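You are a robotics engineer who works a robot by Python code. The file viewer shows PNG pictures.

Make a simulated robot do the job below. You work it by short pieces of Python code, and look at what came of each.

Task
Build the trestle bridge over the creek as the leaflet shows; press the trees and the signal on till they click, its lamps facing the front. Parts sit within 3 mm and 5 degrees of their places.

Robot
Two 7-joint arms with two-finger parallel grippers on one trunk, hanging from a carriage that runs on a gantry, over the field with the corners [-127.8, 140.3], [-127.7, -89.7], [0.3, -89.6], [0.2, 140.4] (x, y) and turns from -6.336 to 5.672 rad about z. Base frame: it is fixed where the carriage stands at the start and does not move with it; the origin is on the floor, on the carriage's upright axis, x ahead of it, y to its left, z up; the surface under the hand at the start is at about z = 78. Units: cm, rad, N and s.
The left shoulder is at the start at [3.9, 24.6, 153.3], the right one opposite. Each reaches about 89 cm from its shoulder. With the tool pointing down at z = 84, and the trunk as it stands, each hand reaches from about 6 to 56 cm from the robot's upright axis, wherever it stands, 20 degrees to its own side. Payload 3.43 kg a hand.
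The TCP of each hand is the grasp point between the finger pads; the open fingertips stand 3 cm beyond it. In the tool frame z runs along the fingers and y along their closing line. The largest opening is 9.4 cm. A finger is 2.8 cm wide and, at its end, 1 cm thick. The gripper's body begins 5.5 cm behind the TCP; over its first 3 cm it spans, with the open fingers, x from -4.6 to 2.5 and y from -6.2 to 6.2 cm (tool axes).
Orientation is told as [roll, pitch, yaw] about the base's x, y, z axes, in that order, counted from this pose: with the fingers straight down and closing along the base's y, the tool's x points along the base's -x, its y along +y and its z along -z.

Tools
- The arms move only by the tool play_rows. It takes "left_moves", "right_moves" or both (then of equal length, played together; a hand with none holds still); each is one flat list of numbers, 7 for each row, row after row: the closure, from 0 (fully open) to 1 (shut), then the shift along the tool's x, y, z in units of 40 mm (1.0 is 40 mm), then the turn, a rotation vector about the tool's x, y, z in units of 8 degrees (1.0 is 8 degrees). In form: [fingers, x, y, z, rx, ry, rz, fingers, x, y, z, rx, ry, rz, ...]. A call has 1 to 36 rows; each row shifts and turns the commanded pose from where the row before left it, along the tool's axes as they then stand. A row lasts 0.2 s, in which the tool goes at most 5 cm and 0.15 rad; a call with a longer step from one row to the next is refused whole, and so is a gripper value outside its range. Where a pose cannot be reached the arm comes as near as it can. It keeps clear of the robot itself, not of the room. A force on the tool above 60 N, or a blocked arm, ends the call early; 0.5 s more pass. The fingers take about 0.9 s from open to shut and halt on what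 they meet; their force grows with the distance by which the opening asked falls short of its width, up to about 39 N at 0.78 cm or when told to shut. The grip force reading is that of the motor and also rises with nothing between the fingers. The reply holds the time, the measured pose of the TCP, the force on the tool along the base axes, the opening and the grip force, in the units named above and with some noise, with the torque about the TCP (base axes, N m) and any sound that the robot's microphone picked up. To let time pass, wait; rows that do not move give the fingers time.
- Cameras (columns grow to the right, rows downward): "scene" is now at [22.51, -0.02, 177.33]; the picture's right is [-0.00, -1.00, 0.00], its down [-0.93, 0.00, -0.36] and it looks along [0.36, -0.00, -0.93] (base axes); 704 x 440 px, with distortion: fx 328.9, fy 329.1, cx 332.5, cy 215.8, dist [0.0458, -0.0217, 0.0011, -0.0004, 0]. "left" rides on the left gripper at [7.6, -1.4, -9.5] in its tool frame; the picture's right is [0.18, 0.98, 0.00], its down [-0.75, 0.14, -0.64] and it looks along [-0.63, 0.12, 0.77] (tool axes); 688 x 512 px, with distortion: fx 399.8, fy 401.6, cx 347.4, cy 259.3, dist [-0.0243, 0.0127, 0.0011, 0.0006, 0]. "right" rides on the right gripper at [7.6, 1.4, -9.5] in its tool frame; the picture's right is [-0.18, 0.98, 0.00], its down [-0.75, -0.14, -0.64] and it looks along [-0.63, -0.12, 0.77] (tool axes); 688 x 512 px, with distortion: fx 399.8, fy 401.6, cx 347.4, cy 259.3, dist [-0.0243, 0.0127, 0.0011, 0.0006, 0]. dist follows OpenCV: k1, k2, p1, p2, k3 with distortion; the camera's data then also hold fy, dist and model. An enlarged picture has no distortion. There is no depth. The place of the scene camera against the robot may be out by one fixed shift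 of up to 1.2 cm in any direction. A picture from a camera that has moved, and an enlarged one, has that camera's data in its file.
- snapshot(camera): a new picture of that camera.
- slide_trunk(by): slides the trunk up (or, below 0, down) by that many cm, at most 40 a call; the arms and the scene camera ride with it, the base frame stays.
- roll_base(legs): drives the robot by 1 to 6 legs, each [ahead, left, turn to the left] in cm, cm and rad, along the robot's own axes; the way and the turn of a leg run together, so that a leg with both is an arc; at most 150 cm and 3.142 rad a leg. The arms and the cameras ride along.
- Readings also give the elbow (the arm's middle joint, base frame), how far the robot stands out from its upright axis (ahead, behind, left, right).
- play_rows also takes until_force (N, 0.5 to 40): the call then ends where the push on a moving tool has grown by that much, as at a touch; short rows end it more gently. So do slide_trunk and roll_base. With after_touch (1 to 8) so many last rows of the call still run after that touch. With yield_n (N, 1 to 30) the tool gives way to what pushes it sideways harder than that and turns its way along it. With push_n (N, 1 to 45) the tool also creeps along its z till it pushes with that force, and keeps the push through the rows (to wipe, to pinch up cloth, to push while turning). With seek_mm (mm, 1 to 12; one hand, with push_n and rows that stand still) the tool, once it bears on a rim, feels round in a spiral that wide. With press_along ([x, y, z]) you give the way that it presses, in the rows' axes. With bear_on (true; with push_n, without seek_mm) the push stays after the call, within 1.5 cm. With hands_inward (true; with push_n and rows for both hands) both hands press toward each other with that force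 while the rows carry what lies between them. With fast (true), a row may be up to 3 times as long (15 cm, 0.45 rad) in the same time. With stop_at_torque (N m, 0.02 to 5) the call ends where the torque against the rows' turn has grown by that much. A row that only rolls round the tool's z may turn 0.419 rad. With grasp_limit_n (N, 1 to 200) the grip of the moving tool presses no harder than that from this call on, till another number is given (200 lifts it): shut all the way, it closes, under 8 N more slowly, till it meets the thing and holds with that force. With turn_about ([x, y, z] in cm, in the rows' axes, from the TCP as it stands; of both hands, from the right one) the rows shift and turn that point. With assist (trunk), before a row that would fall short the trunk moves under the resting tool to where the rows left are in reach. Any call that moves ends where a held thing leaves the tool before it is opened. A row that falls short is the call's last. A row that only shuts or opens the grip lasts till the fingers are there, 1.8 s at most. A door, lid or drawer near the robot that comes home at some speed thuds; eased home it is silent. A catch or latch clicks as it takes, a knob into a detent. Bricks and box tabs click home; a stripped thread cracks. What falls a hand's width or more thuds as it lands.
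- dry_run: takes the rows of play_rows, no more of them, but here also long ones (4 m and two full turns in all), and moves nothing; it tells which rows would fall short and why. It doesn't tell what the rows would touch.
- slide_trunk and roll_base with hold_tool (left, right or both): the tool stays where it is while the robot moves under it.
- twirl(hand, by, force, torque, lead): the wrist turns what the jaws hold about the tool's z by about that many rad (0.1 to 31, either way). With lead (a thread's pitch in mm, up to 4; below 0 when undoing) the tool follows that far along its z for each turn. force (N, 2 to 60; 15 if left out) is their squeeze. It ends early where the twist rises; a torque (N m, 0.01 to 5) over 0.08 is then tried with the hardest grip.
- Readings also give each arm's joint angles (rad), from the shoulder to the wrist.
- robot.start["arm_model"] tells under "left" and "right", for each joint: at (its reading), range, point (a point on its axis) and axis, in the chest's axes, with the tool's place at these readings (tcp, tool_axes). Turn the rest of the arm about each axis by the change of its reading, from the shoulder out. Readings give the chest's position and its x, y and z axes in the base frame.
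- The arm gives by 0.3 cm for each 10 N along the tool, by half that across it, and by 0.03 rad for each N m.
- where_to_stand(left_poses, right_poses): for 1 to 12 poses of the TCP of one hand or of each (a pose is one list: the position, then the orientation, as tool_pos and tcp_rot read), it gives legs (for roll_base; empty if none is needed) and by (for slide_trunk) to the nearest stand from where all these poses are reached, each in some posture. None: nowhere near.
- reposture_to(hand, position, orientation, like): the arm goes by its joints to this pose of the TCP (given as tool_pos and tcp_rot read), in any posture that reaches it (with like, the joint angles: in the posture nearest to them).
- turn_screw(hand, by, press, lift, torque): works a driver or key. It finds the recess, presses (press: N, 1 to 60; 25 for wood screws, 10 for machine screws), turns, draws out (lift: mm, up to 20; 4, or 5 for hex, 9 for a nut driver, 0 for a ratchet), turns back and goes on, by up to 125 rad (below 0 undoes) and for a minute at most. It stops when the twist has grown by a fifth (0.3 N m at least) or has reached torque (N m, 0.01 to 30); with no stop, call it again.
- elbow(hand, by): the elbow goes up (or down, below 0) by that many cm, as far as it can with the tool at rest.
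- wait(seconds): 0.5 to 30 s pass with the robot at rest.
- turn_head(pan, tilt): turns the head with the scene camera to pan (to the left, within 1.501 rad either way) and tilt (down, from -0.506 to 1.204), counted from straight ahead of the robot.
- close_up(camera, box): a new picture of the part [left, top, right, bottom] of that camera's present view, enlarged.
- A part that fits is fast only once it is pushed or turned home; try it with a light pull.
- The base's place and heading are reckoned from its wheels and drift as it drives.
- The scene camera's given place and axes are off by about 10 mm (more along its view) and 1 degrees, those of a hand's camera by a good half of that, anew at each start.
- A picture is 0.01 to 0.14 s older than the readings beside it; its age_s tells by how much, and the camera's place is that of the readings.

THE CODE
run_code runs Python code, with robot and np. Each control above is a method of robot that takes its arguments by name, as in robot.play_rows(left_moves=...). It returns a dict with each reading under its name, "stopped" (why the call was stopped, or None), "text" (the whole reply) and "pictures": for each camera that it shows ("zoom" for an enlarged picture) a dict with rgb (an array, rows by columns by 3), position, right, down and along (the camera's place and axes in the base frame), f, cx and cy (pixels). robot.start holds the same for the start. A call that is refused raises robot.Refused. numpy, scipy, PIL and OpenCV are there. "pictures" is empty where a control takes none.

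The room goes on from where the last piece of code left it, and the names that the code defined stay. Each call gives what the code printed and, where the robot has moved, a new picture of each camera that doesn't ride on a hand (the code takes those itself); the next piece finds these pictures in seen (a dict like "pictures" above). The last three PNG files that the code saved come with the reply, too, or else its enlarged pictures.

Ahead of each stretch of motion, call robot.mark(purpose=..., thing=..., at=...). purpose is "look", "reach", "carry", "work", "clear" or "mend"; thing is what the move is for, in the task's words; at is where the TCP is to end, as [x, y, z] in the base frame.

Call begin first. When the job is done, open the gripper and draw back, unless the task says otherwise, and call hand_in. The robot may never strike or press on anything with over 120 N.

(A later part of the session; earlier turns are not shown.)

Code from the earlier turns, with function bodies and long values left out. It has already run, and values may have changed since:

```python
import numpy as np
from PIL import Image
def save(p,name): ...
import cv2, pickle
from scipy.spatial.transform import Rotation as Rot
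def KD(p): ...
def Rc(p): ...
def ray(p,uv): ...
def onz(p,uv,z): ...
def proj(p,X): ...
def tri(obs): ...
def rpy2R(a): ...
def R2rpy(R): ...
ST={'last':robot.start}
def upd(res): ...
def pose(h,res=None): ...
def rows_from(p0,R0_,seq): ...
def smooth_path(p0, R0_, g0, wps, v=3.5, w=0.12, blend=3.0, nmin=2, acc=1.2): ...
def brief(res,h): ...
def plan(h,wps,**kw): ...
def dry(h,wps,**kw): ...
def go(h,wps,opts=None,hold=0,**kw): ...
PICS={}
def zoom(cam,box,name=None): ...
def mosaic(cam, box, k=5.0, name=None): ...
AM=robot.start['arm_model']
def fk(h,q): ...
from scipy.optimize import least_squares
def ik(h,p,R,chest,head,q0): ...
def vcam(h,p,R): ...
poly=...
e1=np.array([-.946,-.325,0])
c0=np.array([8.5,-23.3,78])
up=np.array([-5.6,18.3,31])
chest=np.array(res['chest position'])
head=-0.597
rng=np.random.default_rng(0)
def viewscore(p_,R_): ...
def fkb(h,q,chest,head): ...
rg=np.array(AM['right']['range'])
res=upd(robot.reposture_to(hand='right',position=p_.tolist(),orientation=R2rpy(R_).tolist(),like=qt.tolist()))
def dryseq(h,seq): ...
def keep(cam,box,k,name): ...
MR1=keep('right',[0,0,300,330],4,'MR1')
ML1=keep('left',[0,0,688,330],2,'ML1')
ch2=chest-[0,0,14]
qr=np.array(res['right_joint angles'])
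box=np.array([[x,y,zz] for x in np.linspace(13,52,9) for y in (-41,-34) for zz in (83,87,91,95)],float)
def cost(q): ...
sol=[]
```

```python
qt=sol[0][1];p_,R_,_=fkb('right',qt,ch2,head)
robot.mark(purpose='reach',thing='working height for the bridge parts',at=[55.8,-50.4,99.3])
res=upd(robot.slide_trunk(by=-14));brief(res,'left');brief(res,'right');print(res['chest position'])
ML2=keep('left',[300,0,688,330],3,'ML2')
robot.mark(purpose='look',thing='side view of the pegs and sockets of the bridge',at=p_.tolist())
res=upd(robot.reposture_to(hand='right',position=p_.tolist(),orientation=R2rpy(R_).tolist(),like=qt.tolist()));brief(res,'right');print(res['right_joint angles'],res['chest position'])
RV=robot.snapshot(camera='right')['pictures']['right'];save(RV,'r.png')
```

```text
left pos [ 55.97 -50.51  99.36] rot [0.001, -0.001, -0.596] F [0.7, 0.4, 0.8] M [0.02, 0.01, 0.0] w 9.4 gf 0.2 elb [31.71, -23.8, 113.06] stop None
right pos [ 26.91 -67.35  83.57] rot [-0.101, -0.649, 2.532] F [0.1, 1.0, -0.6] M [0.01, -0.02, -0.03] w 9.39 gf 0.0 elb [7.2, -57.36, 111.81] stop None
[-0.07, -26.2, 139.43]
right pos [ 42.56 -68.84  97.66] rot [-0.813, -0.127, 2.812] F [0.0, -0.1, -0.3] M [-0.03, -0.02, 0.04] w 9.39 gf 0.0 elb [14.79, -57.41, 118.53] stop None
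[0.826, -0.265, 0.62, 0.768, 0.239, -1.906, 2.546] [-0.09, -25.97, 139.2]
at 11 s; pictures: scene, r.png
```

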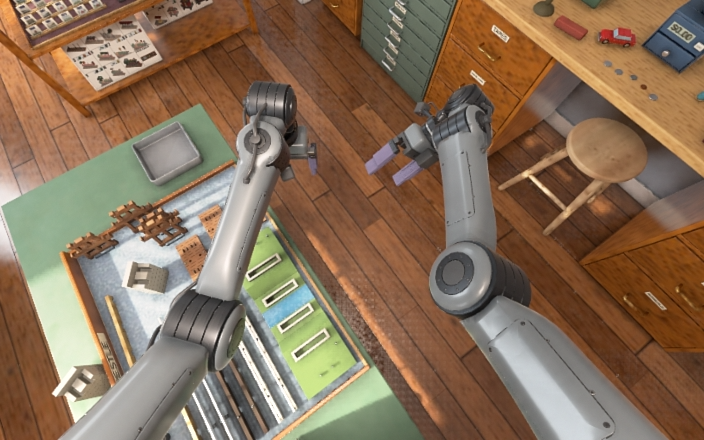

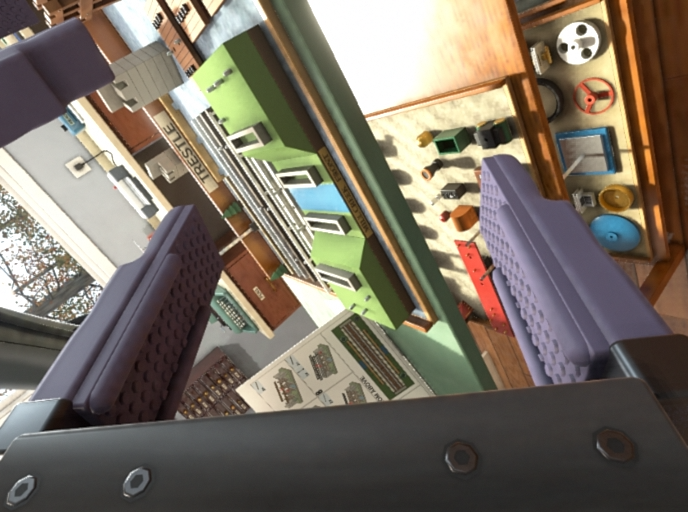

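```python
from PIL import ImageDraw
CAL={c:np.zeros(6) for c in ('scene','left','right')}
def corr(V,cal=None):
    # picture with the mount correction applied
    c=(cal or CAL)[V['cam']];R=V['rawR']@Rot.from_rotvec(c[3:]).as_matrix()@V['Rv']
    W=dict(V);W['position']=V['rawp']+V['rawR']@c[:3];W['right'],W['down'],W['along']=R[:,0],R[:,1],R[:,2];return W
def wrap(V,cam):
    V['cam']=cam;V['rawp']=np.array(V['position'],float);V['rawR']=Rc(V);V['Rv']=np.eye(3);return V
for n_,c_ in (('M0','scene'),('MR0','right'),('ML0','left'),('M1','scene'),('M1a','scene'),('MR1','right'),('ML1','left'),('ML2','left'),('ML','right')):wrap(PICS[n_],c_)
def view(cam,X,wcm,hcm,name=None,px=1100,up=None,avg=1):
    full=wrap(robot.snapshot(camera=cam)['pictures'][cam],cam);H,W=full['rgb'].shape[:2];fc=corr(full)
    a=np.array(X,float)-fc['position'];D=np.linalg.norm(a);a/=D
    if up is None: up=[0,0,1] if abs(a[2])<0.75 else [1,0,0]
    r_=np.cross(a,up);r_/=np.linalg.norm(r_);Rw=np.array([r_,np.cross(a,r_),a]).T
    Rv=Rc(fc).T@Rw
    s=px/max(wcm,hcm);w,h=int(wcm*s),int(hcm*s);f=s*D
    V={'cam':cam,'rawp':full['rawp'],'rawR':full['rawR'],'Rv':Rv,'f':f,'fy':f,'cx':(w-1)/2,'cy':(h-1)/2,'res':ST['last']}
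    Kv=KD(V)[0];K,Ds=KD(full)
    g=np.array([[u,v,1] for u in np.linspace(0,w,7) for v in np.linspace(0,h,7)])@np.linalg.inv(Kv).T@Rv.T
    uv=cv2.projectPoints(g,np.zeros(3),np.zeros(3),K,Ds)[0].reshape(-1,2)
    l_,t_=np.maximum(uv.min(0)-4,0);r2,b_=np.minimum(uv.max(0)+4,[W,H])
    k=float(np.clip(f/full['f']*1.1,1.5,6));tw,th=W/k,H/k
    def starts(a0,a1,t,M):
        if a1-a0<=t:return [np.clip((a0+a1-t)/2,0,M-t)]
        return np.linspace(a0,a1-t,int(np.ceil((a1-a0-t)/(t*.8)))+1)
    acc=np.zeros((h,w,3));ws=np.zeros((h,w))
    for x0 in starts(l_,r2,tw,W):
        for y0 in starts(t_,b_,th,H):
          for _ in range(avg):
            p=zoom(cam,[x0,y0,min(W,x0+tw),min(H,y0+th)])
            Hm=Kv@Rv.T@full['rawR'].T@Rc(p)@np.linalg.inv(KD(p)[0]);hh,ww=p['rgb'].shape[:2]
            wt=np.minimum.outer(np.minimum(np.arange(hh),np.arange(hh)[::-1]),np.minimum(np.arange(ww),np.arange(ww)[::-1])).astype(np.float32)**2
            m=cv2.warpPerspective(wt,Hm,(w,h));acc+=cv2.warpPerspective(p['rgb'].astype(np.float32),Hm,(w,h),flags=cv2.INTER_CUBIC)*m[...,None];ws+=m
    V['rgb']=np.clip(acc/np.maximum(ws,1e-6)[...,None],0,255).astype(np.uint8)
    V=corr(V)
    if name:PICS[name]=V
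    return V
print(seen['scene']['position'].tolist(),robot.snapshot(camera='scene')['pictures']['scene']['position'].tolist())
A=view('right',[33,-37,83],44,16,'R2',px=1900);save(A,'a.png')
B=view('scene',[33,-35,82],22,46,'S2',px=1400);save(B,'b.png')
save(ML2,'c.png')
```

```text
[18.61, -38.73, 163.27] [18.61, -38.73, 163.27]
at 11 s; pictures: a.png, b.png, c.png
```

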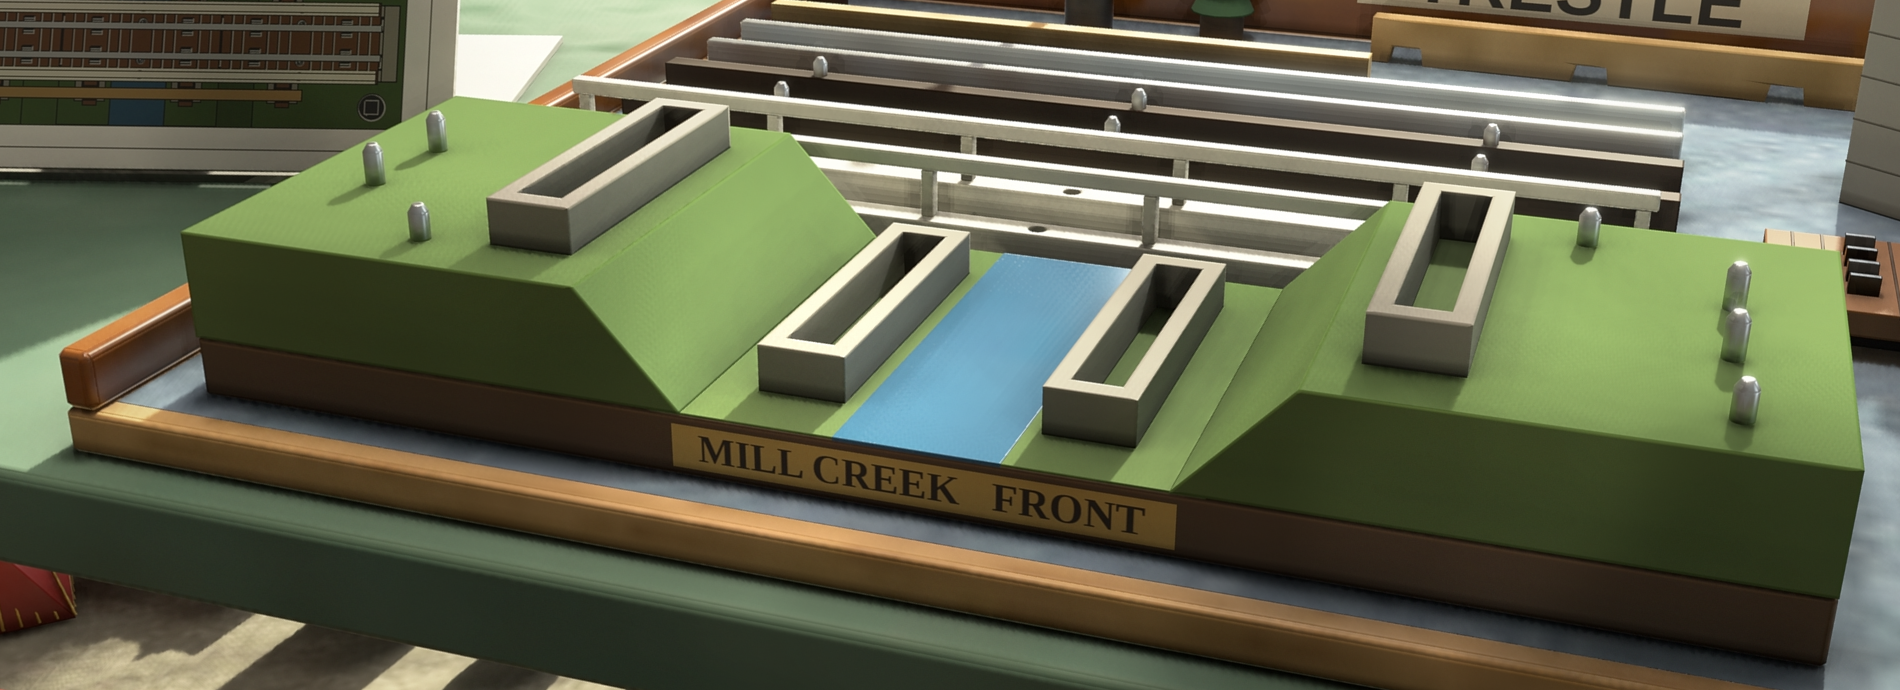

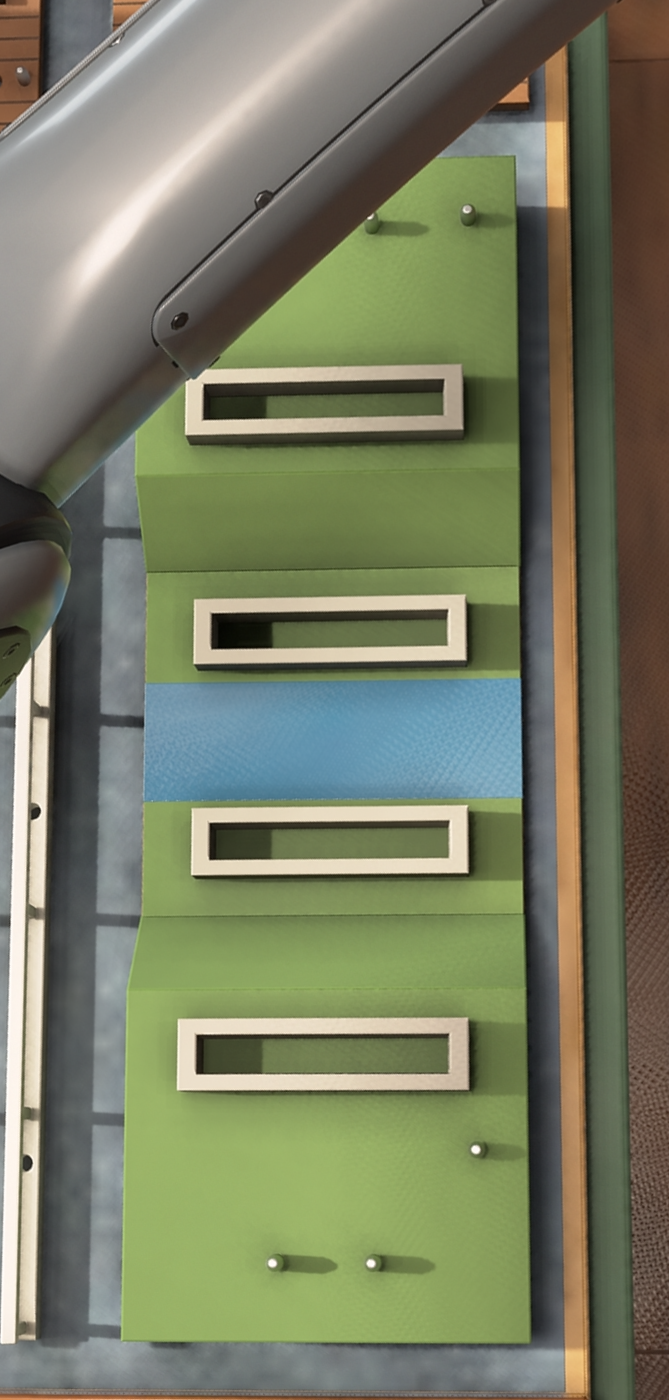

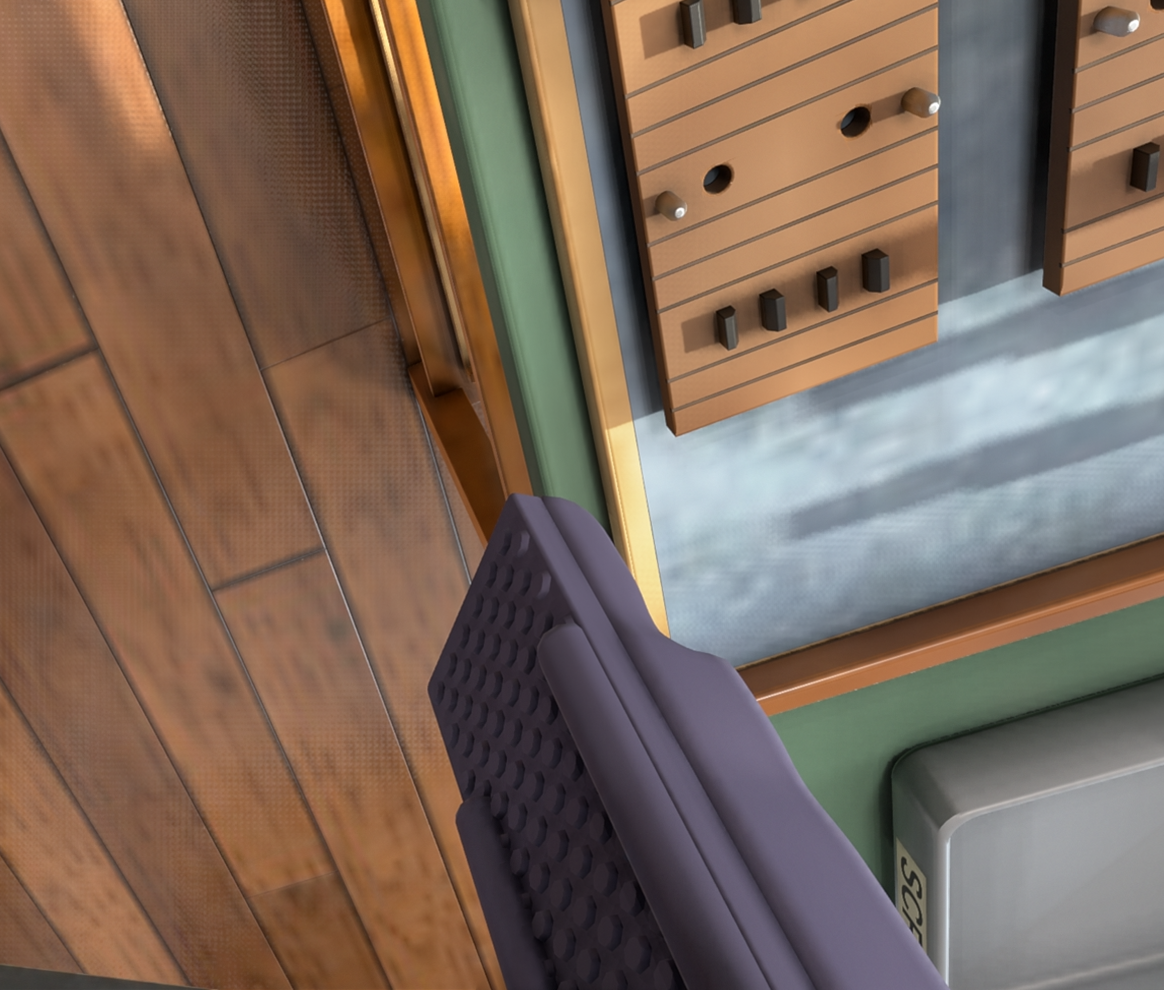

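```python
chest=np.array([-0.04,-26.1,139.32]);head=-0.5968
def ik_sw(h,p,R,sw,q0):
    # sw: elbow swivel, 0 = down/back, + = out to its own side
    Rz=Rot.from_euler('z',head).as_matrix();pl=Rz.T@(np.array(p)-chest);Rl=Rz.T@R;rg=np.array(AM[h]['range']);q0=np.clip(q0,rg[:,0]+.01,rg[:,1]-.01)
    def f(q):
        a,B,pts=fk(h,q);return np.r_[a-pl,20*Rot.from_matrix(B.T@Rl).as_rotvec(),2*(swivel(h,pts)-sw)]
    s=least_squares(f,q0,bounds=(rg[:,0],rg[:,1]));return s.x,np.linalg.norm(s.fun[:6]),(fk(h,s.x)[2]@Rz.T+chest)
def swivel(h,pts):
    S,E,W=pts[1],pts[3],pts[5];n=(W-S)/np.linalg.norm(W-S);e=E-S-n*((E-S)@n)
    o=np.array([0,1.,0])*(1 if h=='left' else -1);o=o-n*(o@n);o/=np.linalg.norm(o);d=np.cross(o,n)*(1 if h=='left' else -1)
    return np.arctan2(e@o,e@d)
ql=np.array(res['left_joint angles']);print('now',swivel('left',fk('left',ql)[2]))
for p_,yw in (((42,-30,100),0),((29.4,1.5,97),0),((29.4,1.5,85),0),((12,-1,85),-1.0),((12,-1,85),-1.57),((19.5,-41,90),0),((46,-31,90),0),((33,-10,82),0),((33,-26,82),0),((75,-3,88),0),((62,-40,82),0)):
    for sw in (0.6,1.0,1.4):
        q,e,pts=ik_sw('left',p_,rpy2R([0,0,yw]),sw,np.array([0,.6,0,1.8,0,-1.3,0]));print(p_,yw,sw,q,round(e,2),'elb',pts[3])
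```

```text
now 0.08984448241376838
(42, -30, 100) 0 0.6 [-0.08  0.18 -0.29  2.15  0.34 -2.01  0.6 ] 0.8 elb [ 20.21  -3.67 105.72]
(42, -30, 100) 0 1.0 [-0.05  0.27 -0.38  2.15  0.51 -2.01  0.55] 1.01 elb [ 22.43  -2.08 106.24]
(42, -30, 100) 0 1.4 [-0.03  0.33 -0.46  2.15  0.64 -2.01  0.51] 1.23 elb [ 24.24  -1.01 106.79]
(29.4, 1.5, 97) 0 0.6 [-0.91  0.22  0.19  2.48  1.47 -1.85 -0.82] 0.49 elb [  1.57  12.14 116.72]
(29.4, 1.5, 97) 0 1.0 [-0.92  0.25  0.17  2.48  1.47 -1.85 -0.78] 0.74 elb [  2.2   12.99 117.06]
(29.4, 1.5, 97) 0 1.4 [-0.93  0.29  0.15  2.48  1.47 -1.85 -0.73] 1.0 elb [  2.87  13.81 117.41]
(29.4, 1.5, 85) 0 0.6 [-0.51 -0.25  0.51  2.07  1.47 -1.61 -1.43] 1.48 elb [  1.74  -5.98 109.03]
(29.4, 1.5, 85) 0 1.0 [-0.54 -0.21  0.46  2.08  1.47 -1.62 -1.37] 1.75 elb [  1.62  -4.35 109.25]
(29.4, 1.5, 85) 0 1.4 [-0.57 -0.17  0.41  2.08  1.47 -1.64 -1.31] 2.01 elb [  1.61  -2.84 109.47]
(12, -1, 85) -1.0 0.6 [-1.15  0.97 -0.6   2.23  0.38 -0.86  0.37] 0.14 elb [ 17.41  24.28 128.54]
(12, -1, 85) -1.0 1.0 [-1.15  0.98 -0.6   2.23  0.38 -0.86  0.38] 0.02 elb [ 17.75  24.32 128.66]
(12, -1, 85) -1.0 1.4 [-0.62  1.19 -1.26  2.22  0.55 -0.9   0.6 ] 0.0 elb [ 27.41  21.7  126.29]
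(12, -1, 85) -1.57 0.6 [-1.15  0.97 -0.6   2.23  0.38 -0.86 -0.2 ] 0.14 elb [ 17.42  24.28 128.54]
(12, -1, 85) -1.57 1.0 [-1.15  0.98 -0.6   2.23  0.38 -0.86 -0.19] 0.02 elb [ 17.76  24.32 128.66]
(12, -1, 85) -1.57 1.4 [-0.62  1.19 -1.26  2.22  0.55 -0.9   0.03] 0.0 elb [ 27.42  21.71 126.3 ]
(19.5, -41, 90) 0 0.6 [-0.18  0.07 -0.75  1.93 -0.38 -1.76  1.72] 0.0 elb [ 14.08  -5.78 105.51]
(19.5, -41, 90) 0 1.0 [ 0.15  0.21 -1.3   1.88  0.96 -1.82  0.95] 0.0 elb [ 24.41  -7.96 106.09]
(19.5, -41, 90) 0 1.4 [ 0.39  0.19 -1.58  1.8   1.47 -1.96  0.71] 0.07 elb [ 29.46 -12.44 107.94]
(46, -31, 90) 0 0.6 [ 0.21  0.33 -0.7   1.67  1.47 -1.96 -0.19] 0.03 elb [ 29.78  -5.45 107.85]
(46, -31, 90) 0 1.0 [ 0.22  0.34 -0.72  1.67  1.47 -1.97 -0.17] 0.21 elb [ 30.13  -5.33 108.  ]
(46, -31, 90) 0 1.4 [ 0.22  0.35 -0.74  1.67  1.47 -1.98 -0.16] 0.38 elb [ 30.46  -5.22 108.15]
(33, -10, 82) 0 0.6 [-0.6   0.57  0.01  1.99 -1.1  -1.04  1.98] 0.0 elb [ 16.15  14.82 114.09]
(33, -10, 82) 0 1.0 [-0.46 -0.05  0.02  1.95  1.47 -1.52 -0.91] 1.84 elb [  5.89  -2.53 107.67]
(33, -10, 82) 0 1.4 [-0.47  0.   -0.04  1.95  1.47 -1.54 -0.83] 2.08 elb [  6.62  -0.83 107.75]
(33, -26, 82) 0 0.6 [-0.16  0.31 -0.27  1.79 -1.46 -1.32  2.38] 0.0 elb [ 20.56   1.07 106.71]
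(33, -26, 82) 0 1.0 [ 0.03  0.55 -0.62  1.8  -1.39 -1.11  2.66] 0.0 elb [ 28.97   3.35 109.52]
(33, -26, 82) 0 1.4 [ 0.34  0.72 -1.09  1.83 -1.23 -0.9   2.88] 0.0 elb [ 37.2    2.8  114.08]
(75, -3, 88) 0 0.6 [ 0.65  0.66  0.19  0.47 -0.98 -1.12  0.94] 0.0 elb [ 44.32  -0.84 120.2 ]
(75, -3, 88) 0 1.0 [ 0.73  0.7  -0.02  0.37 -1.04 -0.96  1.05] 0.0 elb [ 45.64  -1.   122.16]
(75, -3, 88) 0 1.4 [ 0.81  0.72 -0.19  0.29 -1.07 -0.84  1.11] 0.0 elb [ 46.59  -1.61 123.59]
(62, -40, 82) 0 0.6 [ 0.69  0.13 -0.24  0.6  -0.7  -1.18  1.36] 0.0 elb [ 38.79 -18.31 115.22]
(62, -40, 82) 0 1.0 [ 0.79  0.16 -0.43  0.47 -0.86 -1.01  1.58] 0.0 elb [ 40.83 -19.06 117.6 ]
(62, -40, 82) 0 1.4 [ 0.86  0.16 -0.6   0.38 -0.93 -0.87  1.71] 0.0 elb [ 41.83 -20.21 119.4 ]
at 11 s; pictures: none, as the robot has not moved
```

```python
def ik5(h,p,R,j5,q0,ch=None,hd=None):
    ch=chest if ch is None else ch;hd=head if hd is None else hd
    Rz=Rot.from_euler('z',hd).as_matrix();pl=Rz.T@(np.array(p)-ch);Rl=Rz.T@R;rg=np.array(AM[h]['range']);idx=[0,1,2,3,5,6]
    x0=np.clip(np.array(q0),rg[:,0]+.02,rg[:,1]-.02)[idx]
    def f(x):
        a,B,pts=fk(h,np.insert(x,4,j5));return np.r_[a-pl,20*Rot.from_matrix(B.T@Rl).as_rotvec()]
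    s=least_squares(f,x0,bounds=(rg[idx,0],rg[idx,1]),max_nfev=40);q=np.insert(s.x,4,j5)
    return q,np.linalg.norm(s.fun),fk(h,q)[2]@Rz.T+ch
# fast fk
_AX={h:[np.array(a)/np.linalg.norm(a) for a in AM[h]['axis']] for h in AM};_PT={h:np.array(AM[h]['point']) for h in AM}
_SK={h:[np.array([[0,-a[2],a[1]],[a[2],0,-a[0]],[-a[1],a[0],0]]) for a in _AX[h]] for h in AM}
def fk(h,q):
    m=AM[h];R=np.eye(3);t=np.zeros(3);pts=np.zeros((7,3))
    for i in range(7):
        pt=_PT[h][i];pts[i]=R@pt+t;d=q[i]-m['at'][i];K=_SK[h][i];E=np.eye(3)+np.sin(d)*K+(1-np.cos(d))*(K@K)
        t=t+R@(pt-E@pt);R=R@E
    return R@np.array(m['tcp'])+t,R@np.array(m['tool_axes']).T,pts
cardpts=np.array([c0+e1*a+up*b for a in np.linspace(0,48,25) for b in np.linspace(0,1,20)]+[np.array([2.8,-4.6,78])+e1*a+[0,0,b] for a in np.linspace(0,48,25) for b in np.linspace(0,31,10)])
def clear(pts):
    d=[]
    for a,b,r_ in ((pts[1],pts[3],6.0),(pts[3],pts[4],6.0),(pts[4],pts[5],5.0)):
        t=np.clip((cardpts-a)@(b-a)/((b-a)@(b-a)),0,1);d.append(np.linalg.norm(cardpts-a-t[:,None]*(b-a),axis=1).min()-r_)
    return min(min(d),np.linalg.norm(cardpts-pts[3],axis=1).min()-7.5)
def sweep(p_,yw,ch=None,hd=None,pitch=0):
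    out=[]
    for j5 in (-1.4,-1.0,-0.5,0,0.5,1.0,1.4):
        for q0 in ([0,.1,0,1.8,j5,-1.5,-j5+.6],[-.6,.7,-.3,2,j5,-1.1,-j5]):
            q,e,pts=ik5('left',p_,rpy2R([0,pitch,yw]),j5,q0,ch,hd)
            if e<.05:out.append('%.1f:%s c%d'%(j5,np.round(pts[3]).astype(int).tolist(),clear(pts)));break
    print(p_,yw,' '.join(out))
TG=(((42,-30,100),0),((29.4,1.5,97),0),((29.4,1.5,85),0),((24,0,90),0),((12,-1,85),-1.57),((12,-1,95),-1.57),((19.5,-41,90),0),((46,-31,90),0),((33,-37,100),0),((15,-37,100),0),((23,-5,82),0),((33,-10,82),0),((33,-10,98),0),((33,-26,82),0),((45,9,88),0.4),((75,-3,88),0),((62,-40,82),0))
for p_,yw in TG:sweep(p_,yw)
print()
for p_,yw in TG[:14]:sweep(p_,yw,chest+[0,0,14])
```

```text
(42, -30, 100) 0 
(29.4, 1.5, 97) 0 1.0:[-4, 0, 114] c0 1.4:[0, 9, 116] c6
(29.4, 1.5, 85) 0 -1.4:[0, 3, 112] c1 -1.0:[7, 19, 121] c18 -0.5:[27, 24, 132] c22
(24, 0, 90) 0 -1.4:[-4, 8, 118] c8
(12, -1, 85) -1.57 0.5:[25, 23, 127] c5
(12, -1, 95) -1.57 
(19.5, -41, 90) 0 -1.4:[6, -13, 108] c0 -1.0:[10, -9, 106] c-1 -0.5:[13, -6, 106] c2 0.0:[17, -5, 105] c5 0.5:[21, -6, 106] c9 1.0:[25, -8, 106] c13 1.4:[29, -12, 108] c16
(46, -31, 90) 0 -1.4:[17, -20, 107] c10 -1.0:[17, -15, 106] c7 -0.5:[17, -11, 105] c5 0.0:[18, -9, 105] c6 0.5:[20, -7, 105] c9 1.0:[24, -6, 106] c13 1.4:[29, -6, 107] c17
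(33, -37, 100) 0 
(15, -37, 100) 0 
(23, -5, 82) 0 -0.5:[7, 19, 122] c13
(33, -10, 82) 0 -1.0:[3, 2, 110] c0 -0.5:[0, -3, 111] c-4 0.0:[-2, -6, 111] c-5 0.5:[-1, -8, 111] c-4
(33, -10, 98) 0 1.0:[9, 13, 114] c10 1.4:[18, 17, 116] c15
(33, -26, 82) 0 -1.4:[17, 0, 106] c7 -1.0:[13, 0, 107] c3 -0.5:[10, 1, 107] c1 0.0:[9, 1, 107] c1 0.5:[9, 0, 107] c0 1.0:[10, -3, 107] c0 1.4:[9, -7, 106] c-1
(45, 9, 88) 0.4 -1.4:[18, 19, 119] c20 -1.0:[20, -13, 106] c9 -0.5:[16, -12, 106] c5 0.0:[14, -10, 105] c2 0.5:[13, -7, 106] c2 1.0:[14, -3, 106] c3 1.4:[15, 1, 107] c6
(75, -3, 88) 0 -1.0:[45, -1, 121] c27 -0.5:[40, -4, 115] c25 0.0:[40, -6, 114] c24 0.5:[41, -8, 115] c25 1.0:[46, -10, 121] c27
(62, -40, 82) 0 -0.5:[37, -18, 114] c24 0.0:[34, -20, 112] c23 0.5:[33, -23, 114] c24

(42, -30, 100) 0 -1.4:[16, -14, 120] c11 -1.0:[15, -11, 119] c9 -0.5:[14, -8, 119] c8 0.0:[15, -6, 119] c8 0.5:[17, -5, 119] c9 1.0:[19, -5, 119] c12 1.4:[23, -6, 120] c15
(29.4, 1.5, 97) 0 -1.0:[4, 16, 133] c21 -0.5:[25, 24, 143] c23
(29.4, 1.5, 85) 0 -0.5:[1, 0, 125] c7
(24, 0, 90) 0 -0.5:[1, 14, 133] c14 0.0:[37, 15, 139] c16
(12, -1, 85) -1.57 0.0:[0, 15, 134] c3
(12, -1, 95) -1.57 0.5:[32, 18, 137] c6
(19.5, -41, 90) 0 -1.0:[29, -11, 121] c21 -0.5:[21, -7, 120] c13 0.0:[17, -6, 119] c10 0.5:[13, -8, 120] c7 1.0:[6, -13, 121] c7
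(46, -31, 90) 0 -1.0:[30, -5, 122] c22 -0.5:[22, -7, 120] c14 0.0:[19, -9, 119] c11 0.5:[17, -13, 120] c12 1.0:[17, -21, 122] c17
(33, -37, 100) 0 -1.4:[14, -13, 120] c9 -1.0:[14, -10, 119] c8 -0.5:[14, -7, 119] c8 0.0:[16, -5, 119] c8 0.5:[17, -5, 119] c10 1.0:[20, -6, 119] c12 1.4:[23, -8, 120] c15
(15, -37, 100) 0 -1.4:[10, -7, 120] c5 -1.0:[13, -4, 120] c7 -0.5:[15, -2, 120] c9 0.0:[18, -1, 120] c11 0.5:[20, -2, 120] c12 1.0:[22, -4, 120] c13 1.4:[24, -8, 120] c15
(23, -5, 82) 0 
(33, -10, 82) 0 -0.5:[22, 12, 126] c21 0.0:[4, -6, 122] c5
(33, -10, 98) 0 -1.4:[9, 8, 124] c13 -1.0:[1, -4, 124] c7 -0.5:[-1, -5, 125] c8 0.0:[-2, -6, 125] c8 0.5:[-1, -6, 125] c8 1.0:[0, -8, 124] c7 1.4:[3, -13, 123] c8
(33, -26, 82) 0 -0.5:[23, 1, 121] c17 0.0:[13, -3, 120] c7 0.5:[7, -13, 121] c7
at 11 s; pictures: none, as the robot has not moved
```

```python
TG=(((29.4,1.5,97),0),((29.4,1.5,85),0),((24,0,92),0),((12,-1,85),-1.57),((12,-1,95),-1.0),((19.5,-41,89),0),((46,-31,89),0),((33,-37,103),0),((15,-37,100),0),((15,-37,93),0),((50,-41,95),1.0),((23,-5,82),0),((33,-10,82),0),((33,-26,82),0),((45,9,88),0.4),((62,-40,82),0))
def evalstand(x0,y0,hd,cz):
    out=[]
    for p_,yw in TG:
        ok=[]
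        for j5 in (-0.7,0,0.7):
            q,e,pts=ik5('left',p_,rpy2R([0,0,yw]),j5,[0,.1,0,1.8,j5,-1.5,-j5+.6],np.array([x0,y0,cz]),hd)
            ok.append('%d'%clear(pts) if e<.05 else '-')
        out.append('/'.join(ok))
    print((x0,y0,hd,cz),' '.join(out))
for s_ in ((0,-45,-.3,143),(0,-45,-.3,148),(0,-50,-.2,143),(0,-50,-.2,148),(0,-45,-.1,148),(0,-52,-.1,146),(0,-52,0.1,148)):evalstand(*s_)
```

```text
(0, -45, -0.3, 143) 13/10/5 6/8/10 8/9/8 -/-/- -/-/- -1/-2/0 10/8/8 -/4/- 0/0/11 0/0/3 17/14/15 2/-/- 5/9/14 1/5/10 9/10/12 30/28/31
(0, -45, -0.3, 148) 12/11/10 5/9/15 7/9/12 1/5/- -/-/- 3/2/2 11/11/14 13/5/4 4/5/9 4/4/3 18/16/18 1/-/14 4/11/19 2/8/- 10/12/17 -/-/-
(0, -50, -0.2, 143) 12/10/6 6/8/11 7/8/8 -/-/- 1/3/5 0/0/0 13/12/11 -/7/- -/-/- 1/2/1 19/16/16 2/7/11 7/10/14 6/9/14 10/12/15 -/30/-
(0, -50, -0.2, 148) 12/12/11 5/10/15 7/9/11 2/-/- 1/4/6 3/3/5 13/14/17 17/9/5 6/7/6 5/6/5 20/18/19 2/7/14 6/12/19 5/12/22 12/14/20 -/-/-
(0, -45, -0.1, 148) 9/8/6 2/6/12 5/7/8 2/-/- -/-/- 1/1/2 11/11/14 12/6/4 2/2/3 1/2/1 18/17/19 -1/5/- 2/8/16 1/6/15 9/10/16 -/-/-
(0, -52, -0.1, 146) 11/10/9 5/9/13 6/8/9 3/0/- 0/3/5 3/3/4 14/14/16 19/10/5 7/5/4 3/4/3 20/18/19 2/6/12 6/11/17 6/12/19 12/14/19 -/-/-
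(0, -52, 0.1, 148) 9/9/8 3/7/12 4/7/9 3/0/- 0/2/5 4/4/7 14/16/20 18/11/7 8/4/3 4/4/4 21/21/23 0/5/12 5/10/17 6/12/20 -/17/- -/-/-
at 11 s; pictures: none, as the robot has not moved
```

```python
print(PICS['M1']['rawp'].tolist(),PICS['S2']['rawp'].tolist(),PICS['ML1']['rawp'].tolist(),PICS['ML2']['rawp'].tolist())
OBS={}
OBS['R2']=dict(s1nf=(487,199),s1ff=(569,208),s1nb=(655,98),s1fb=(729,105),s2nf=(758,343),s2ff=(845,351),s2nb=(891,223),s2fb=(969,230),s3nf=(1043,385),s3ff=(1138,395),s3nb=(1141,255),s3fb=(1226,264),s4nf=(1364,314),s4ff=(1472,324),s4nb=(1421,183),s4fb=(1516,191),pAb=(435,112),pAf=(372,144),pT1=(418,204),pT2=(1591,208),pBb=(1739,263),pBf=(1739,310),pS=(1748,378),cnf=(182,233),cnb=(453,97),cff=(1864,470),cfb=(1841,252),tnf=(570,287),bnf=(681,412),bff=(1172,491),tff=(1302,392),tnb=(788,133),tfb=(1386,201))
OBS['S2']=dict(s4ff=(462,365),s4nf=(464,433),s4nb=(186,437),s3fb=(194,599),s3ff=(466,595),s3nf=(467,661),s3nb=(193,665),s2fb=(192,807),s2ff=(468,805),s2nf=(469,874),s2nb=(191,876),s1fb=(178,1019),s1ff=(469,1018),s1nf=(469,1090),s1nb=(177,1090),pS=(467,209),pT1=(478,1149),pAf=(373,1264),pAb=(274,1264),cff=(514,156),cnf=(530,1342),cnb=(121,1340),tnf=(526,989),bnf=(523,914),bff=(520,566),tff=(519,468),tnb=(127,989),tfb=(136,475))
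OBS['M1']=dict(s4fb=(203,349),s4ff=(367,241),s4nf=(390,277),s4nb=(228,387),s3fb=(291,482),s3ff=(454,373),s3nf=(478,410),s3nb=(316,520),s2fb=(370,613),s2ff=(535,497),s2nf=(559,535),s2nb=(395,653),s1fb=(444,750),s1ff=(617,627),s1nf=(643,668),s1nb=(471,795),pS=(314,149),pBf=(258,187),pBb=(204,223),pT2=(182,319),pT1=(671,702),pAf=(654,818),pAb=(596,861),cff=(321,101),cnf=(775,800),cnb=(534,981))
OBS['MR1']=dict(s2ff=(237,559),s2nf=(359,596),s2fb=(174,706),s2nb=(279,728),s1ff=(582,769),s1nf=(680,791),s1fb=(477,866),s1nb=(560,884),pT1=(758,796),pAf=(833,863),cnf=(998,795),tnf=(566,686),bnf=(446,538),tnb=(423,837))
OBS['M0']=dict(s4fb=(864,632),s4ff=(1041,632),s4nf=(1047,675),s4nb=(867,675),s3fb=(863,779),s3ff=(1043,778),s3nf=(1047,819),s3nb=(866,821),pBb=(907,535),pBf=(966,534),pS=(1026,531),pT2=(854,599),cfb=(807,499),cff=(1045,497))
OBS['MR0']=dict(s1nf=(129,114),s1nb=(389,56),s1fb=(413,131),s1ff=(163,181),s2nf=(259,282),s2nb=(471,236),s2fb=(488,292),s2ff=(283,331),s3nf=(331,429),s3nb=(522,387),s3fb=(535,437),s3ff=(352,469),s4nb=(557,544),s4fb=(566,589),pT1=(97,52),pT2=(579,610),pBb=(537,667),pBf=(483,674),pS=(429,681),cfb=(634,673))
STAND={'M0':0,'MR0':0,'ML0':0}   # others: stand 1 is the reference for now
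def sheet(name,pts,fn,r_=14,k=5):
    im=PICS[name]['rgb'];tiles=[]
    for n_,(u,v) in pts.items():
        M=np.array([[k,0,r_*k-k*u],[0,k,r_*k-k*v]],float);t=cv2.warpAffine(im,M,(2*r_*k,2*r_*k),flags=cv2.INTER_CUBIC)
        cv2.drawMarker(t,(r_*k,r_*k),(255,0,0),cv2.MARKER_CROSS,12,1);cv2.putText(t,n_,(2,12),0,.45,(255,255,0),1);tiles.append(t)
    while len(tiles)%10:tiles.append(np.zeros_like(tiles[0]))
    return np.vstack([np.hstack(tiles[i:i+10]) for i in range(0,len(tiles),10)])
def BA(names,ref,verbose=True,sig_pose=(0.05,0.001),extra=None):
    cnt={}
    for n_ in names:
        for k in OBS[n_]:cnt[k]=cnt.get(k,0)+1
    keys=[k for k in cnt if cnt[k]>1];cams=['scene','left','right'];sts=sorted({STAND.get(n_,1) for n_ in names}-{ref})
    X0=np.array([tri([(corr(PICS[n_]),OBS[n_][k]) for n_ in names if k in OBS[n_]])[0] for k in keys]);ki={k:i for i,k in enumerate(keys)}
    grp={};gi={}
    for n_ in names:gi[n_]=grp.setdefault((PICS[n_]['cam'],)+tuple(np.round(PICS[n_]['rawp'],2)),len(grp))
    x0=np.r_[np.concatenate([CAL[c] for c in cams]),np.zeros(3*len(sts)),np.zeros(6*len(grp)),X0.ravel()]
    data={n_:([ki[k] for k in OBS[n_] if k in ki],np.array([OBS[n_][k] for k in OBS[n_] if k in ki],float)) for n_ in names}
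    def unpack(x):
        cal={c:x[6*i:6*i+6] for i,c in enumerate(cams)};o=18;dr={s:x[o+3*i:o+3*i+3] for i,s in enumerate(sts)};o+=3*len(sts)
        pn=x[o:o+6*len(grp)].reshape(-1,6);return cal,dr,pn,x[o+6*len(grp):].reshape(-1,3)
    def camof(n_,cal,dr,pn):
        V=PICS[n_];c=cal[V['cam']]+pn[gi[n_]];R=V['rawR']@Rot.from_rotvec(c[3:]).as_matrix()@V['Rv'];p=V['rawp']+V['rawR']@c[:3];s=STAND.get(n_,1)
        if s!=ref:
            Z=Rot.from_euler('z',dr[s][2]).as_matrix();R=Z@R;p=Z@(p-[30,-30,0])+[30+dr[s][0],-30+dr[s][1],0]
        return p,R
    def f(x,det=False):
        cal,dr,pn,X=unpack(x);r_=[];dd={}
        for n_ in names:
            V=PICS[n_];p,R=camof(n_,cal,dr,pn);i,uv=data[n_];c=(X[i]-p)@R
            e=c[:,:2]/c[:,2:]*[V['f'],V.get('fy',V['f'])]+[V['cx'],V['cy']]-uv;r_.append(e.ravel()/1.2);dd[n_]=e
        r_+=[cal['scene']/[1,1,1.3,.015,.015,.015],cal['left']/[.5,.5,.6,.01,.01,.01],cal['right']/[.5,.5,.6,.01,.01,.01],(pn/([sig_pose[0]]*3+[sig_pose[1]]*3)).ravel()]+[dr[s]/[1,1,.02] for s in sts]
        if extra:r_.append(extra(cal,{k:X[ki[k]] for k in keys}))
        return dd if det else np.concatenate(r_)
    s=least_squares(f,x0,loss='soft_l1',f_scale=2.0,x_scale='jac',max_nfev=40);cal,dr,pn,X=unpack(s.x);dd=f(s.x,True)
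    sd=np.sqrt(np.diag(np.linalg.pinv(s.jac.T@s.jac)))
    if verbose:
        for i,c in enumerate(cams):print(c,cal[c][:3],np.degrees(cal[c][3:]),'sd',sd[6*i:6*i+3],np.degrees(sd[6*i+3:6*i+6]))
        print('drift',{k:(v[:2],round(np.degrees(v[2]),2)) for k,v in dr.items()})
        for n_ in names:
            e=np.linalg.norm(dd[n_],axis=1);ks=[k for k in OBS[n_] if k in ki];print(n_,'rms %.1f'%np.sqrt((e**2).mean()),'pn',pn[gi[n_]][:3],np.degrees(pn[gi[n_]][3:]),[(ks[i],dd[n_][i].round(0).tolist()) for i in np.where(e>3)[0]])
    return cal,dr,{k:X[ki[k]] for k in keys},{n_:camof(n_,cal,dr,pn) for n_ in names}
cal,dr,PT,CP=BA(list(OBS),1)
for k,v in PT.items():print(k,v,end='; ')
```

```text
[18.62, -38.72, 177.33] [18.61, -38.73, 163.27] [48.68, -47.37, 122.89] [48.75, -47.35, 108.96]
scene [-0.43 -0.64  0.85] [-0.49 -1.27  0.25] sd [0.31 0.38 0.36] [0.23 0.18 0.16]
left [-0.  0.  0.] [-0. -0.  0.] sd [0.5 0.5 0.6] [0.57 0.57 0.57]
right [-0.14 -0.04  0.64] [0.42 0.36 0.06] sd [0.12 0.18 0.14] [0.13 0.15 0.14]
drift {0: (array([-0.02, -0.29]), np.float64(0.35))}
R2 rms 1.4 pn [ 0.   -0.01 -0.03] [-0.02  0.01  0.  ] [('s2ff', [-0.0, 6.0])]
S2 rms 0.9 pn [ 0.  0. -0.] [-0.01  0.01 -0.03] []
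M1 rms 1.5 pn [-0. -0. -0.] [-0.   -0.01  0.01] [('s4nf', [3.0, 2.0]), ('s3nb', [-0.0, 3.0])]
MR1 rms 1.8 pn [-0.    0.02  0.02] [ 0.02 -0.03 -0.  ] [('s2ff', [-1.0, 5.0])]
M0 rms 1.4 pn [ 0.   -0.    0.01] [ 0.01 -0.01  0.02] []
MR0 rms 2.6 pn [-0.   -0.01  0.01] [ 0.    0.03 -0.  ] [('s2nb', [-1.0, 3.0]), ('s3nb', [-0.0, 6.0]), ('s4nb', [-1.0, 7.0])]
s1nf [ 21.65 -37.68  85.04]; s1ff [ 23.84 -37.68  85.06]; s1nb [ 21.6  -28.65  84.94]; s1fb [ 23.79 -28.66  84.92]; s2nf [ 28.59 -37.65  82.26]; s2ff [ 30.76 -37.65  82.24]; s2nb [ 28.52 -28.65  82.13]; s2fb [ 30.71 -28.64  82.18]; s3nf [ 35.55 -37.62  82.26]; s3ff [ 37.7  -37.6   82.34]; s3nb [ 35.49 -28.6   82.03]; s3fb [ 37.72 -28.61  82.1 ]; s4nf [ 42.47 -37.58  84.93]; s4ff [ 44.67 -37.55  85.  ]; s4nb [ 42.46 -28.59  84.83]; s4fb [ 44.71 -28.63  84.93]; pAb [ 16.44 -31.69  84.88]; pAf [ 16.44 -34.7   84.92]; pT1 [ 19.85 -37.9   84.78]; pT2 [ 46.5  -28.43  84.63]; pBb [ 49.87 -31.54  84.8 ]; pBf [ 49.88 -34.55  84.85]; pS [ 50.08 -37.72  84.67]; cnf [ 14.07 -39.42  83.84]; cnb [ 14.02 -26.91  83.69]; cff [ 52.27 -39.29  83.76]; cfb [ 52.34 -26.86  83.67]; tnf [ 24.79 -39.43  83.87]; bnf [ 27.39 -39.37  81.13]; bff [ 38.96 -39.36  81.04]; tff [ 41.57 -39.35  83.77]; tnb [ 24.75 -26.89  83.74]; tfb [ 41.47 -26.85  83.68];
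at 11 s; pictures: none, as the robot has not moved
```

```python
from scipy import ndimage as ndi
def pin(p,R,V,X):
    c=(np.asarray(X,float).reshape(-1,3)-p)@R
    return c[:,:2]/c[:,2:]*[V['f'],V.get('fy',V['f'])]+[V['cx'],V['cy']]
def smooth_im(V):
    if 'sm' not in V:V['sm']=cv2.GaussianBlur(V['rgb'].astype(np.float32),(0,0),0.9)
    return V['sm']
def find_edges(V,p,R,segs,wcm,thr=4.0,step=7,inset=0.12,nmax=14):
    im=smooth_im(V);H,W=im.shape[:2];out=[]
    for si,(A,B) in enumerate(segs):
        if ((A-p)@R[:,2])<2 or ((B-p)@R[:,2])<2:continue
        a,b=pin(p,R,V,[A,B]);Ln=np.linalg.norm(b-a)
        if Ln<8:continue
        t=(b-a)/Ln;n=np.array([-t[1],t[0]]);w=max(2.5,wcm*V['f']/(((A+B)/2-p)@R[:,2]))
        ins=min(Ln*inset,w+4);N=int(np.clip((Ln-2*ins)/step,2,nmax));ds=np.arange(-np.ceil(w)-1,np.ceil(w)+1.01,0.5)
        for s in np.linspace(ins+1,Ln-ins-1,N):
            c=a+t*s
            if not(w+4<c[0]<W-w-5 and w+4<c[1]<H-w-5):continue
            g=c+ds[:,None,None]*n+np.array([-2,0,2])[None,:,None]*t
            pr=cv2.remap(im,g[...,0].astype(np.float32),g[...,1].astype(np.float32),cv2.INTER_LINEAR).mean(1)
            gr=np.linalg.norm(pr[2:]-pr[:-2],axis=1);d=ds[1:-1]
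            pk=[i for i in range(1,len(gr)-1) if gr[i]>=gr[i-1] and gr[i]>gr[i+1] and gr[i]>thr]
            if not pk:continue
            i=max(pk,key=lambda i:gr[i]*np.exp(-0.7*(d[i]/w)**2))
            o=d[i]+0.25*(gr[i-1]-gr[i+1])/(gr[i-1]-2*gr[i]+gr[i+1]);out.append((si,*(c+n*o)))
    return np.array(out).reshape(-1,3)
def edge_res(V,p,R,segs,E):
    if len(E)==0:return np.zeros(0)
    S=np.asarray(segs);i=E[:,0].astype(int);a=pin(p,R,V,S[i,0]);b=pin(p,R,V,S[i,1]);t=b-a;t/=np.linalg.norm(t,axis=1)[:,None]
    d=E[:,1:]-a;return d[:,1]*t[:,0]-d[:,0]*t[:,1]
def rect(x0,x1,y0,y1,z):
    P=[[x0,y0,z],[x1,y0,z],[x1,y1,z],[x0,y1,z]];return [(P[i],P[(i+1)%4]) for i in range(4)]
def place(segs,x,y,z,yaw,rx=0,ry=0):
    R=Rot.from_euler('xyz',[rx,ry,yaw]).as_matrix();return np.asarray(segs,float)@R.T+[x,y,z]
def lay_local(d):
    pitch,a,b,ai,bi,h,Hb,L,W,ts,bs=d;s=[]
    for k,zz in ((-1.5,h),(-.5,h-Hb),(.5,h-Hb),(1.5,h)):
        s+=rect(k*pitch-a,k*pitch+a,-b,b,zz)+rect(k*pitch-ai,k*pitch+ai,-bi,bi,zz)
    for sg in (-1,1):
        s+=[([sg*L,-W,0],[sg*L,W,0]),([sg*L,-W,0],[sg*ts,-W,0]),([sg*L,W,0],[sg*ts,W,0]),([sg*ts,-W,0],[sg*bs,-W,-Hb]),([sg*bs,-W,-Hb],[sg*bs,W,-Hb])]
    return s
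def lay_segs(m):return place(lay_local(m[4:]),*m[:4])
LAY=np.array([33.16,-33.13,83.77,0.003,6.95,1.1,4.51,0.61,4.02,1.17,2.73,19.13,6.25,8.38,5.79])
def overlay(V,segs,p=None,R=None,E=None,col=(255,0,0),im=None):
    if p is None:Vc=corr(V);p,R=Vc['position'],Rc(Vc)
    im=V['rgb'].copy() if im is None else im
    for A,B in segs:
        a,b=pin(p,R,V,[A,B])
        if np.abs(np.r_[a,b]).max()<1e4:cv2.line(im,tuple((a*16).astype(int).tolist()),tuple((b*16).astype(int).tolist()),col,1,cv2.LINE_AA,4)
    if E is not None:
        for _,u,v in E:cv2.circle(im,(int(u*16),int(v*16)),20,(0,0,255),-1,cv2.LINE_AA,4)
    return im
DR={0:np.r_[dr[0]],1:np.zeros(3)};PN={}
for c_ in cal:CAL[c_]=cal[c_].copy()
def gkey(V):return (V['cam'],)+tuple(np.round(V['rawp'],2))
def camfull(n_,cal,DRs,pn=None):
    V=PICS[n_];c=cal[V['cam']]+(0 if pn is None else pn);R=V['rawR']@Rot.from_rotvec(c[3:]).as_matrix()@V['Rv'];p=V['rawp']+V['rawR']@c[:3];d=DRs[STAND.get(n_,CUR[0])]
    Z=Rot.from_euler('z',d[2]).as_matrix();return Z@(p-[30,-30,0])+[30+d[0],-30+d[1],0],Z@R
CUR=[1]
for n_ in ('M1','M1a','MR1','ML1','ML2','ML','R2','S2'):STAND[n_]=1
def calib(names,ref,ws=(0.2,0.1,0.06),sig_pose=(0.04,0.0008),pts=None,extra=None,fixdims=False):
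    global LAY
    cams=['scene','left','right'];sts=sorted({STAND[n_] for n_ in names+list(pts or [])}-{ref});grp={}
    alln=list(dict.fromkeys(names+list(pts or [])))
    gi={n_:grp.setdefault(gkey(PICS[n_]),len(grp)) for n_ in alln};DR[ref]=np.zeros(3)
    cnt={}
    for n_ in (pts or []):
        for k in pts[n_]:cnt[k]=cnt.get(k,0)+1
    keys=[k for k in cnt if cnt[k]>1];ki={k:i for i,k in enumerate(keys)}
    def cd(n_):
        p,R=camfull(n_,CAL,DR);V=dict(PICS[n_]);V.update(position=p,right=R[:,0],down=R[:,1],along=R[:,2]);return V
    X0=np.array([tri([(cd(n_),pts[n_][k]) for n_ in pts if k in pts[n_]])[0] for k in keys]).ravel()
    x=np.r_[np.concatenate([CAL[c] for c in cams]),LAY,np.concatenate([DR.get(s,np.zeros(3)) for s in sts]+[[]]),np.concatenate([PN.get(k,np.zeros(6)) for k in grp]),X0];nl=len(LAY);L0_=LAY.copy()
    def un(x):
        cal={c:x[6*i:6*i+6] for i,c in enumerate(cams)};o=18+nl;d={s:x[o+3*i:o+3*i+3] for i,s in enumerate(sts)};d[ref]=np.zeros(3);o+=3*len(sts)
        return cal,x[18:18+nl],d,x[o:o+6*len(grp)].reshape(-1,6),x[o+6*len(grp):].reshape(-1,3)
    for w in ws:
        cal,m,d,pn,X=un(x);sg=lay_segs(m);EE={n_:find_edges(PICS[n_],*camfull(n_,cal,d,pn[gi[n_]]),sg,w,nmax=8) for n_ in names}
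        def f(x,det=False):
            cal,m,d,pn,X=un(x);sg=lay_segs(m);cp={n_:camfull(n_,cal,d,pn[gi[n_]]) for n_ in alln}
            r_={n_:edge_res(PICS[n_],*cp[n_],sg,EE[n_]) for n_ in names}
            q_={n_:(pin(*cp[n_],PICS[n_],X[[ki[k] for k in pts[n_] if k in ki]])-np.array([pts[n_][k] for k in pts[n_] if k in ki])) for n_ in (pts or []) if any(k in ki for k in pts[n_])}
            if det:return r_,q_
            e=np.concatenate(list(r_.values()))/0.8;e=np.sign(e)*np.sqrt(np.log1p(e*e))*0.6
            g=np.concatenate([v.ravel() for v in q_.values()]+[[]])/1.0;g=np.sign(g)*np.sqrt(np.log1p(g*g/4)*4)
            pr=[cal['scene']/[1,1,1.3,.015,.015,.015],cal['left']/[.5,.5,.6,.01,.01,.01],cal['right']/[.5,.5,.6,.01,.01,.01],(pn/([sig_pose[0]]*3+[sig_pose[1]]*3)).ravel()]+[d[s]/[1,1,.02] for s in sts]
            if extra:pr.append(extra(cal,dict(zip(keys,X))))
            return np.concatenate([e,g]+pr)
        s=least_squares(f,x,x_scale='jac',max_nfev=15);x=s.x
    cal,m,d,pn,X=un(x);sd=np.sqrt(np.diag(np.linalg.pinv(s.jac.T@s.jac)));r_,q_=f(x,True)
    for i,c in enumerate(cams):CAL[c]=cal[c].copy();print(c,cal[c][:3],np.degrees(cal[c][3:]),'sd',sd[6*i:6*i+3],np.degrees(sd[6*i+3:6*i+6]))
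    LAY=m.copy();DR.update({k:v.copy() for k,v in d.items()});PN.update({k:pn[i].copy() for k,i in grp.items()})
    print('LAY',m[:3],round(np.degrees(m[3]),2),m[4:],'sd',sd[18:21],'drift',{k:(v[:2],round(np.degrees(v[2]),2)) for k,v in d.items()})
    for n_ in alln:print(n_,*((len(r_[n_]),'med %.2f in1 %.2f'%(np.median(abs(r_[n_])),(abs(r_[n_])<1).mean())) if n_ in r_ and len(r_[n_]) else ()),'pts rms %.1f'%np.sqrt((q_[n_]**2).mean()) if n_ in q_ else '','pn',pn[gi[n_]][:3],np.degrees(pn[gi[n_]][3:]))
    return dict(zip(keys,X))
calib(['R2','S2','M1','MR1','M0','MR0'],1)
Image.fromarray(overlay(PICS['R2'],lay_segs(LAY),*camfull('R2',CAL,DR,PN[gkey(PICS['R2'])]))).save('a.png')
```

```text
scene [-0.26 -0.44  0.65] [-0.27 -1.28  0.61] sd [0.16 0.18 0.24] [0.11 0.09 0.1 ]
left [ 0.  0. -0.] [-0. -0. -0.] sd [0.5 0.5 0.6] [0.57 0.57 0.57]
right [ 0.22 -0.41  0.48] [ 0.1  -0.08 -0.28] sd [0.07 0.11 0.1 ] [0.06 0.08 0.05]
LAY [ 33.3  -33.15  83.82] -0.11 [ 6.99  1.1   4.49  0.61  3.9   1.19  2.79 19.16  6.28  8.39  5.79] sd [0.07 0.13 0.14] drift {0: (array([ 0.26, -0.15]), np.float64(-0.05)), 1: (array([0., 0.]), np.float64(0.0))}
R2 307 med 0.11 in1 0.98  pn [ 0.01 -0.02 -0.02] [-0.01 -0.01  0.04]
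S2 283 med 0.17 in1 0.99  pn [ 0.   -0.   -0.02] [-0.   -0.01 -0.  ]
M1 257 med 0.09 in1 1.00  pn [-0.    0.01  0.01] [-0.01  0.01  0.01]
MR1 154 med 0.14 in1 1.00  pn [-0.    0.03  0.02] [ 0.    0.01 -0.04]
M0 174 med 0.23 in1 0.78  pn [-0.   -0.01  0.  ] [ 0.01 -0.    0.  ]
MR0 248 med 0.13 in1 0.92  pn [-0.   -0.01  0.01] [ 0.01 -0.   -0.  ]
at 11 s; pictures: a.png
```

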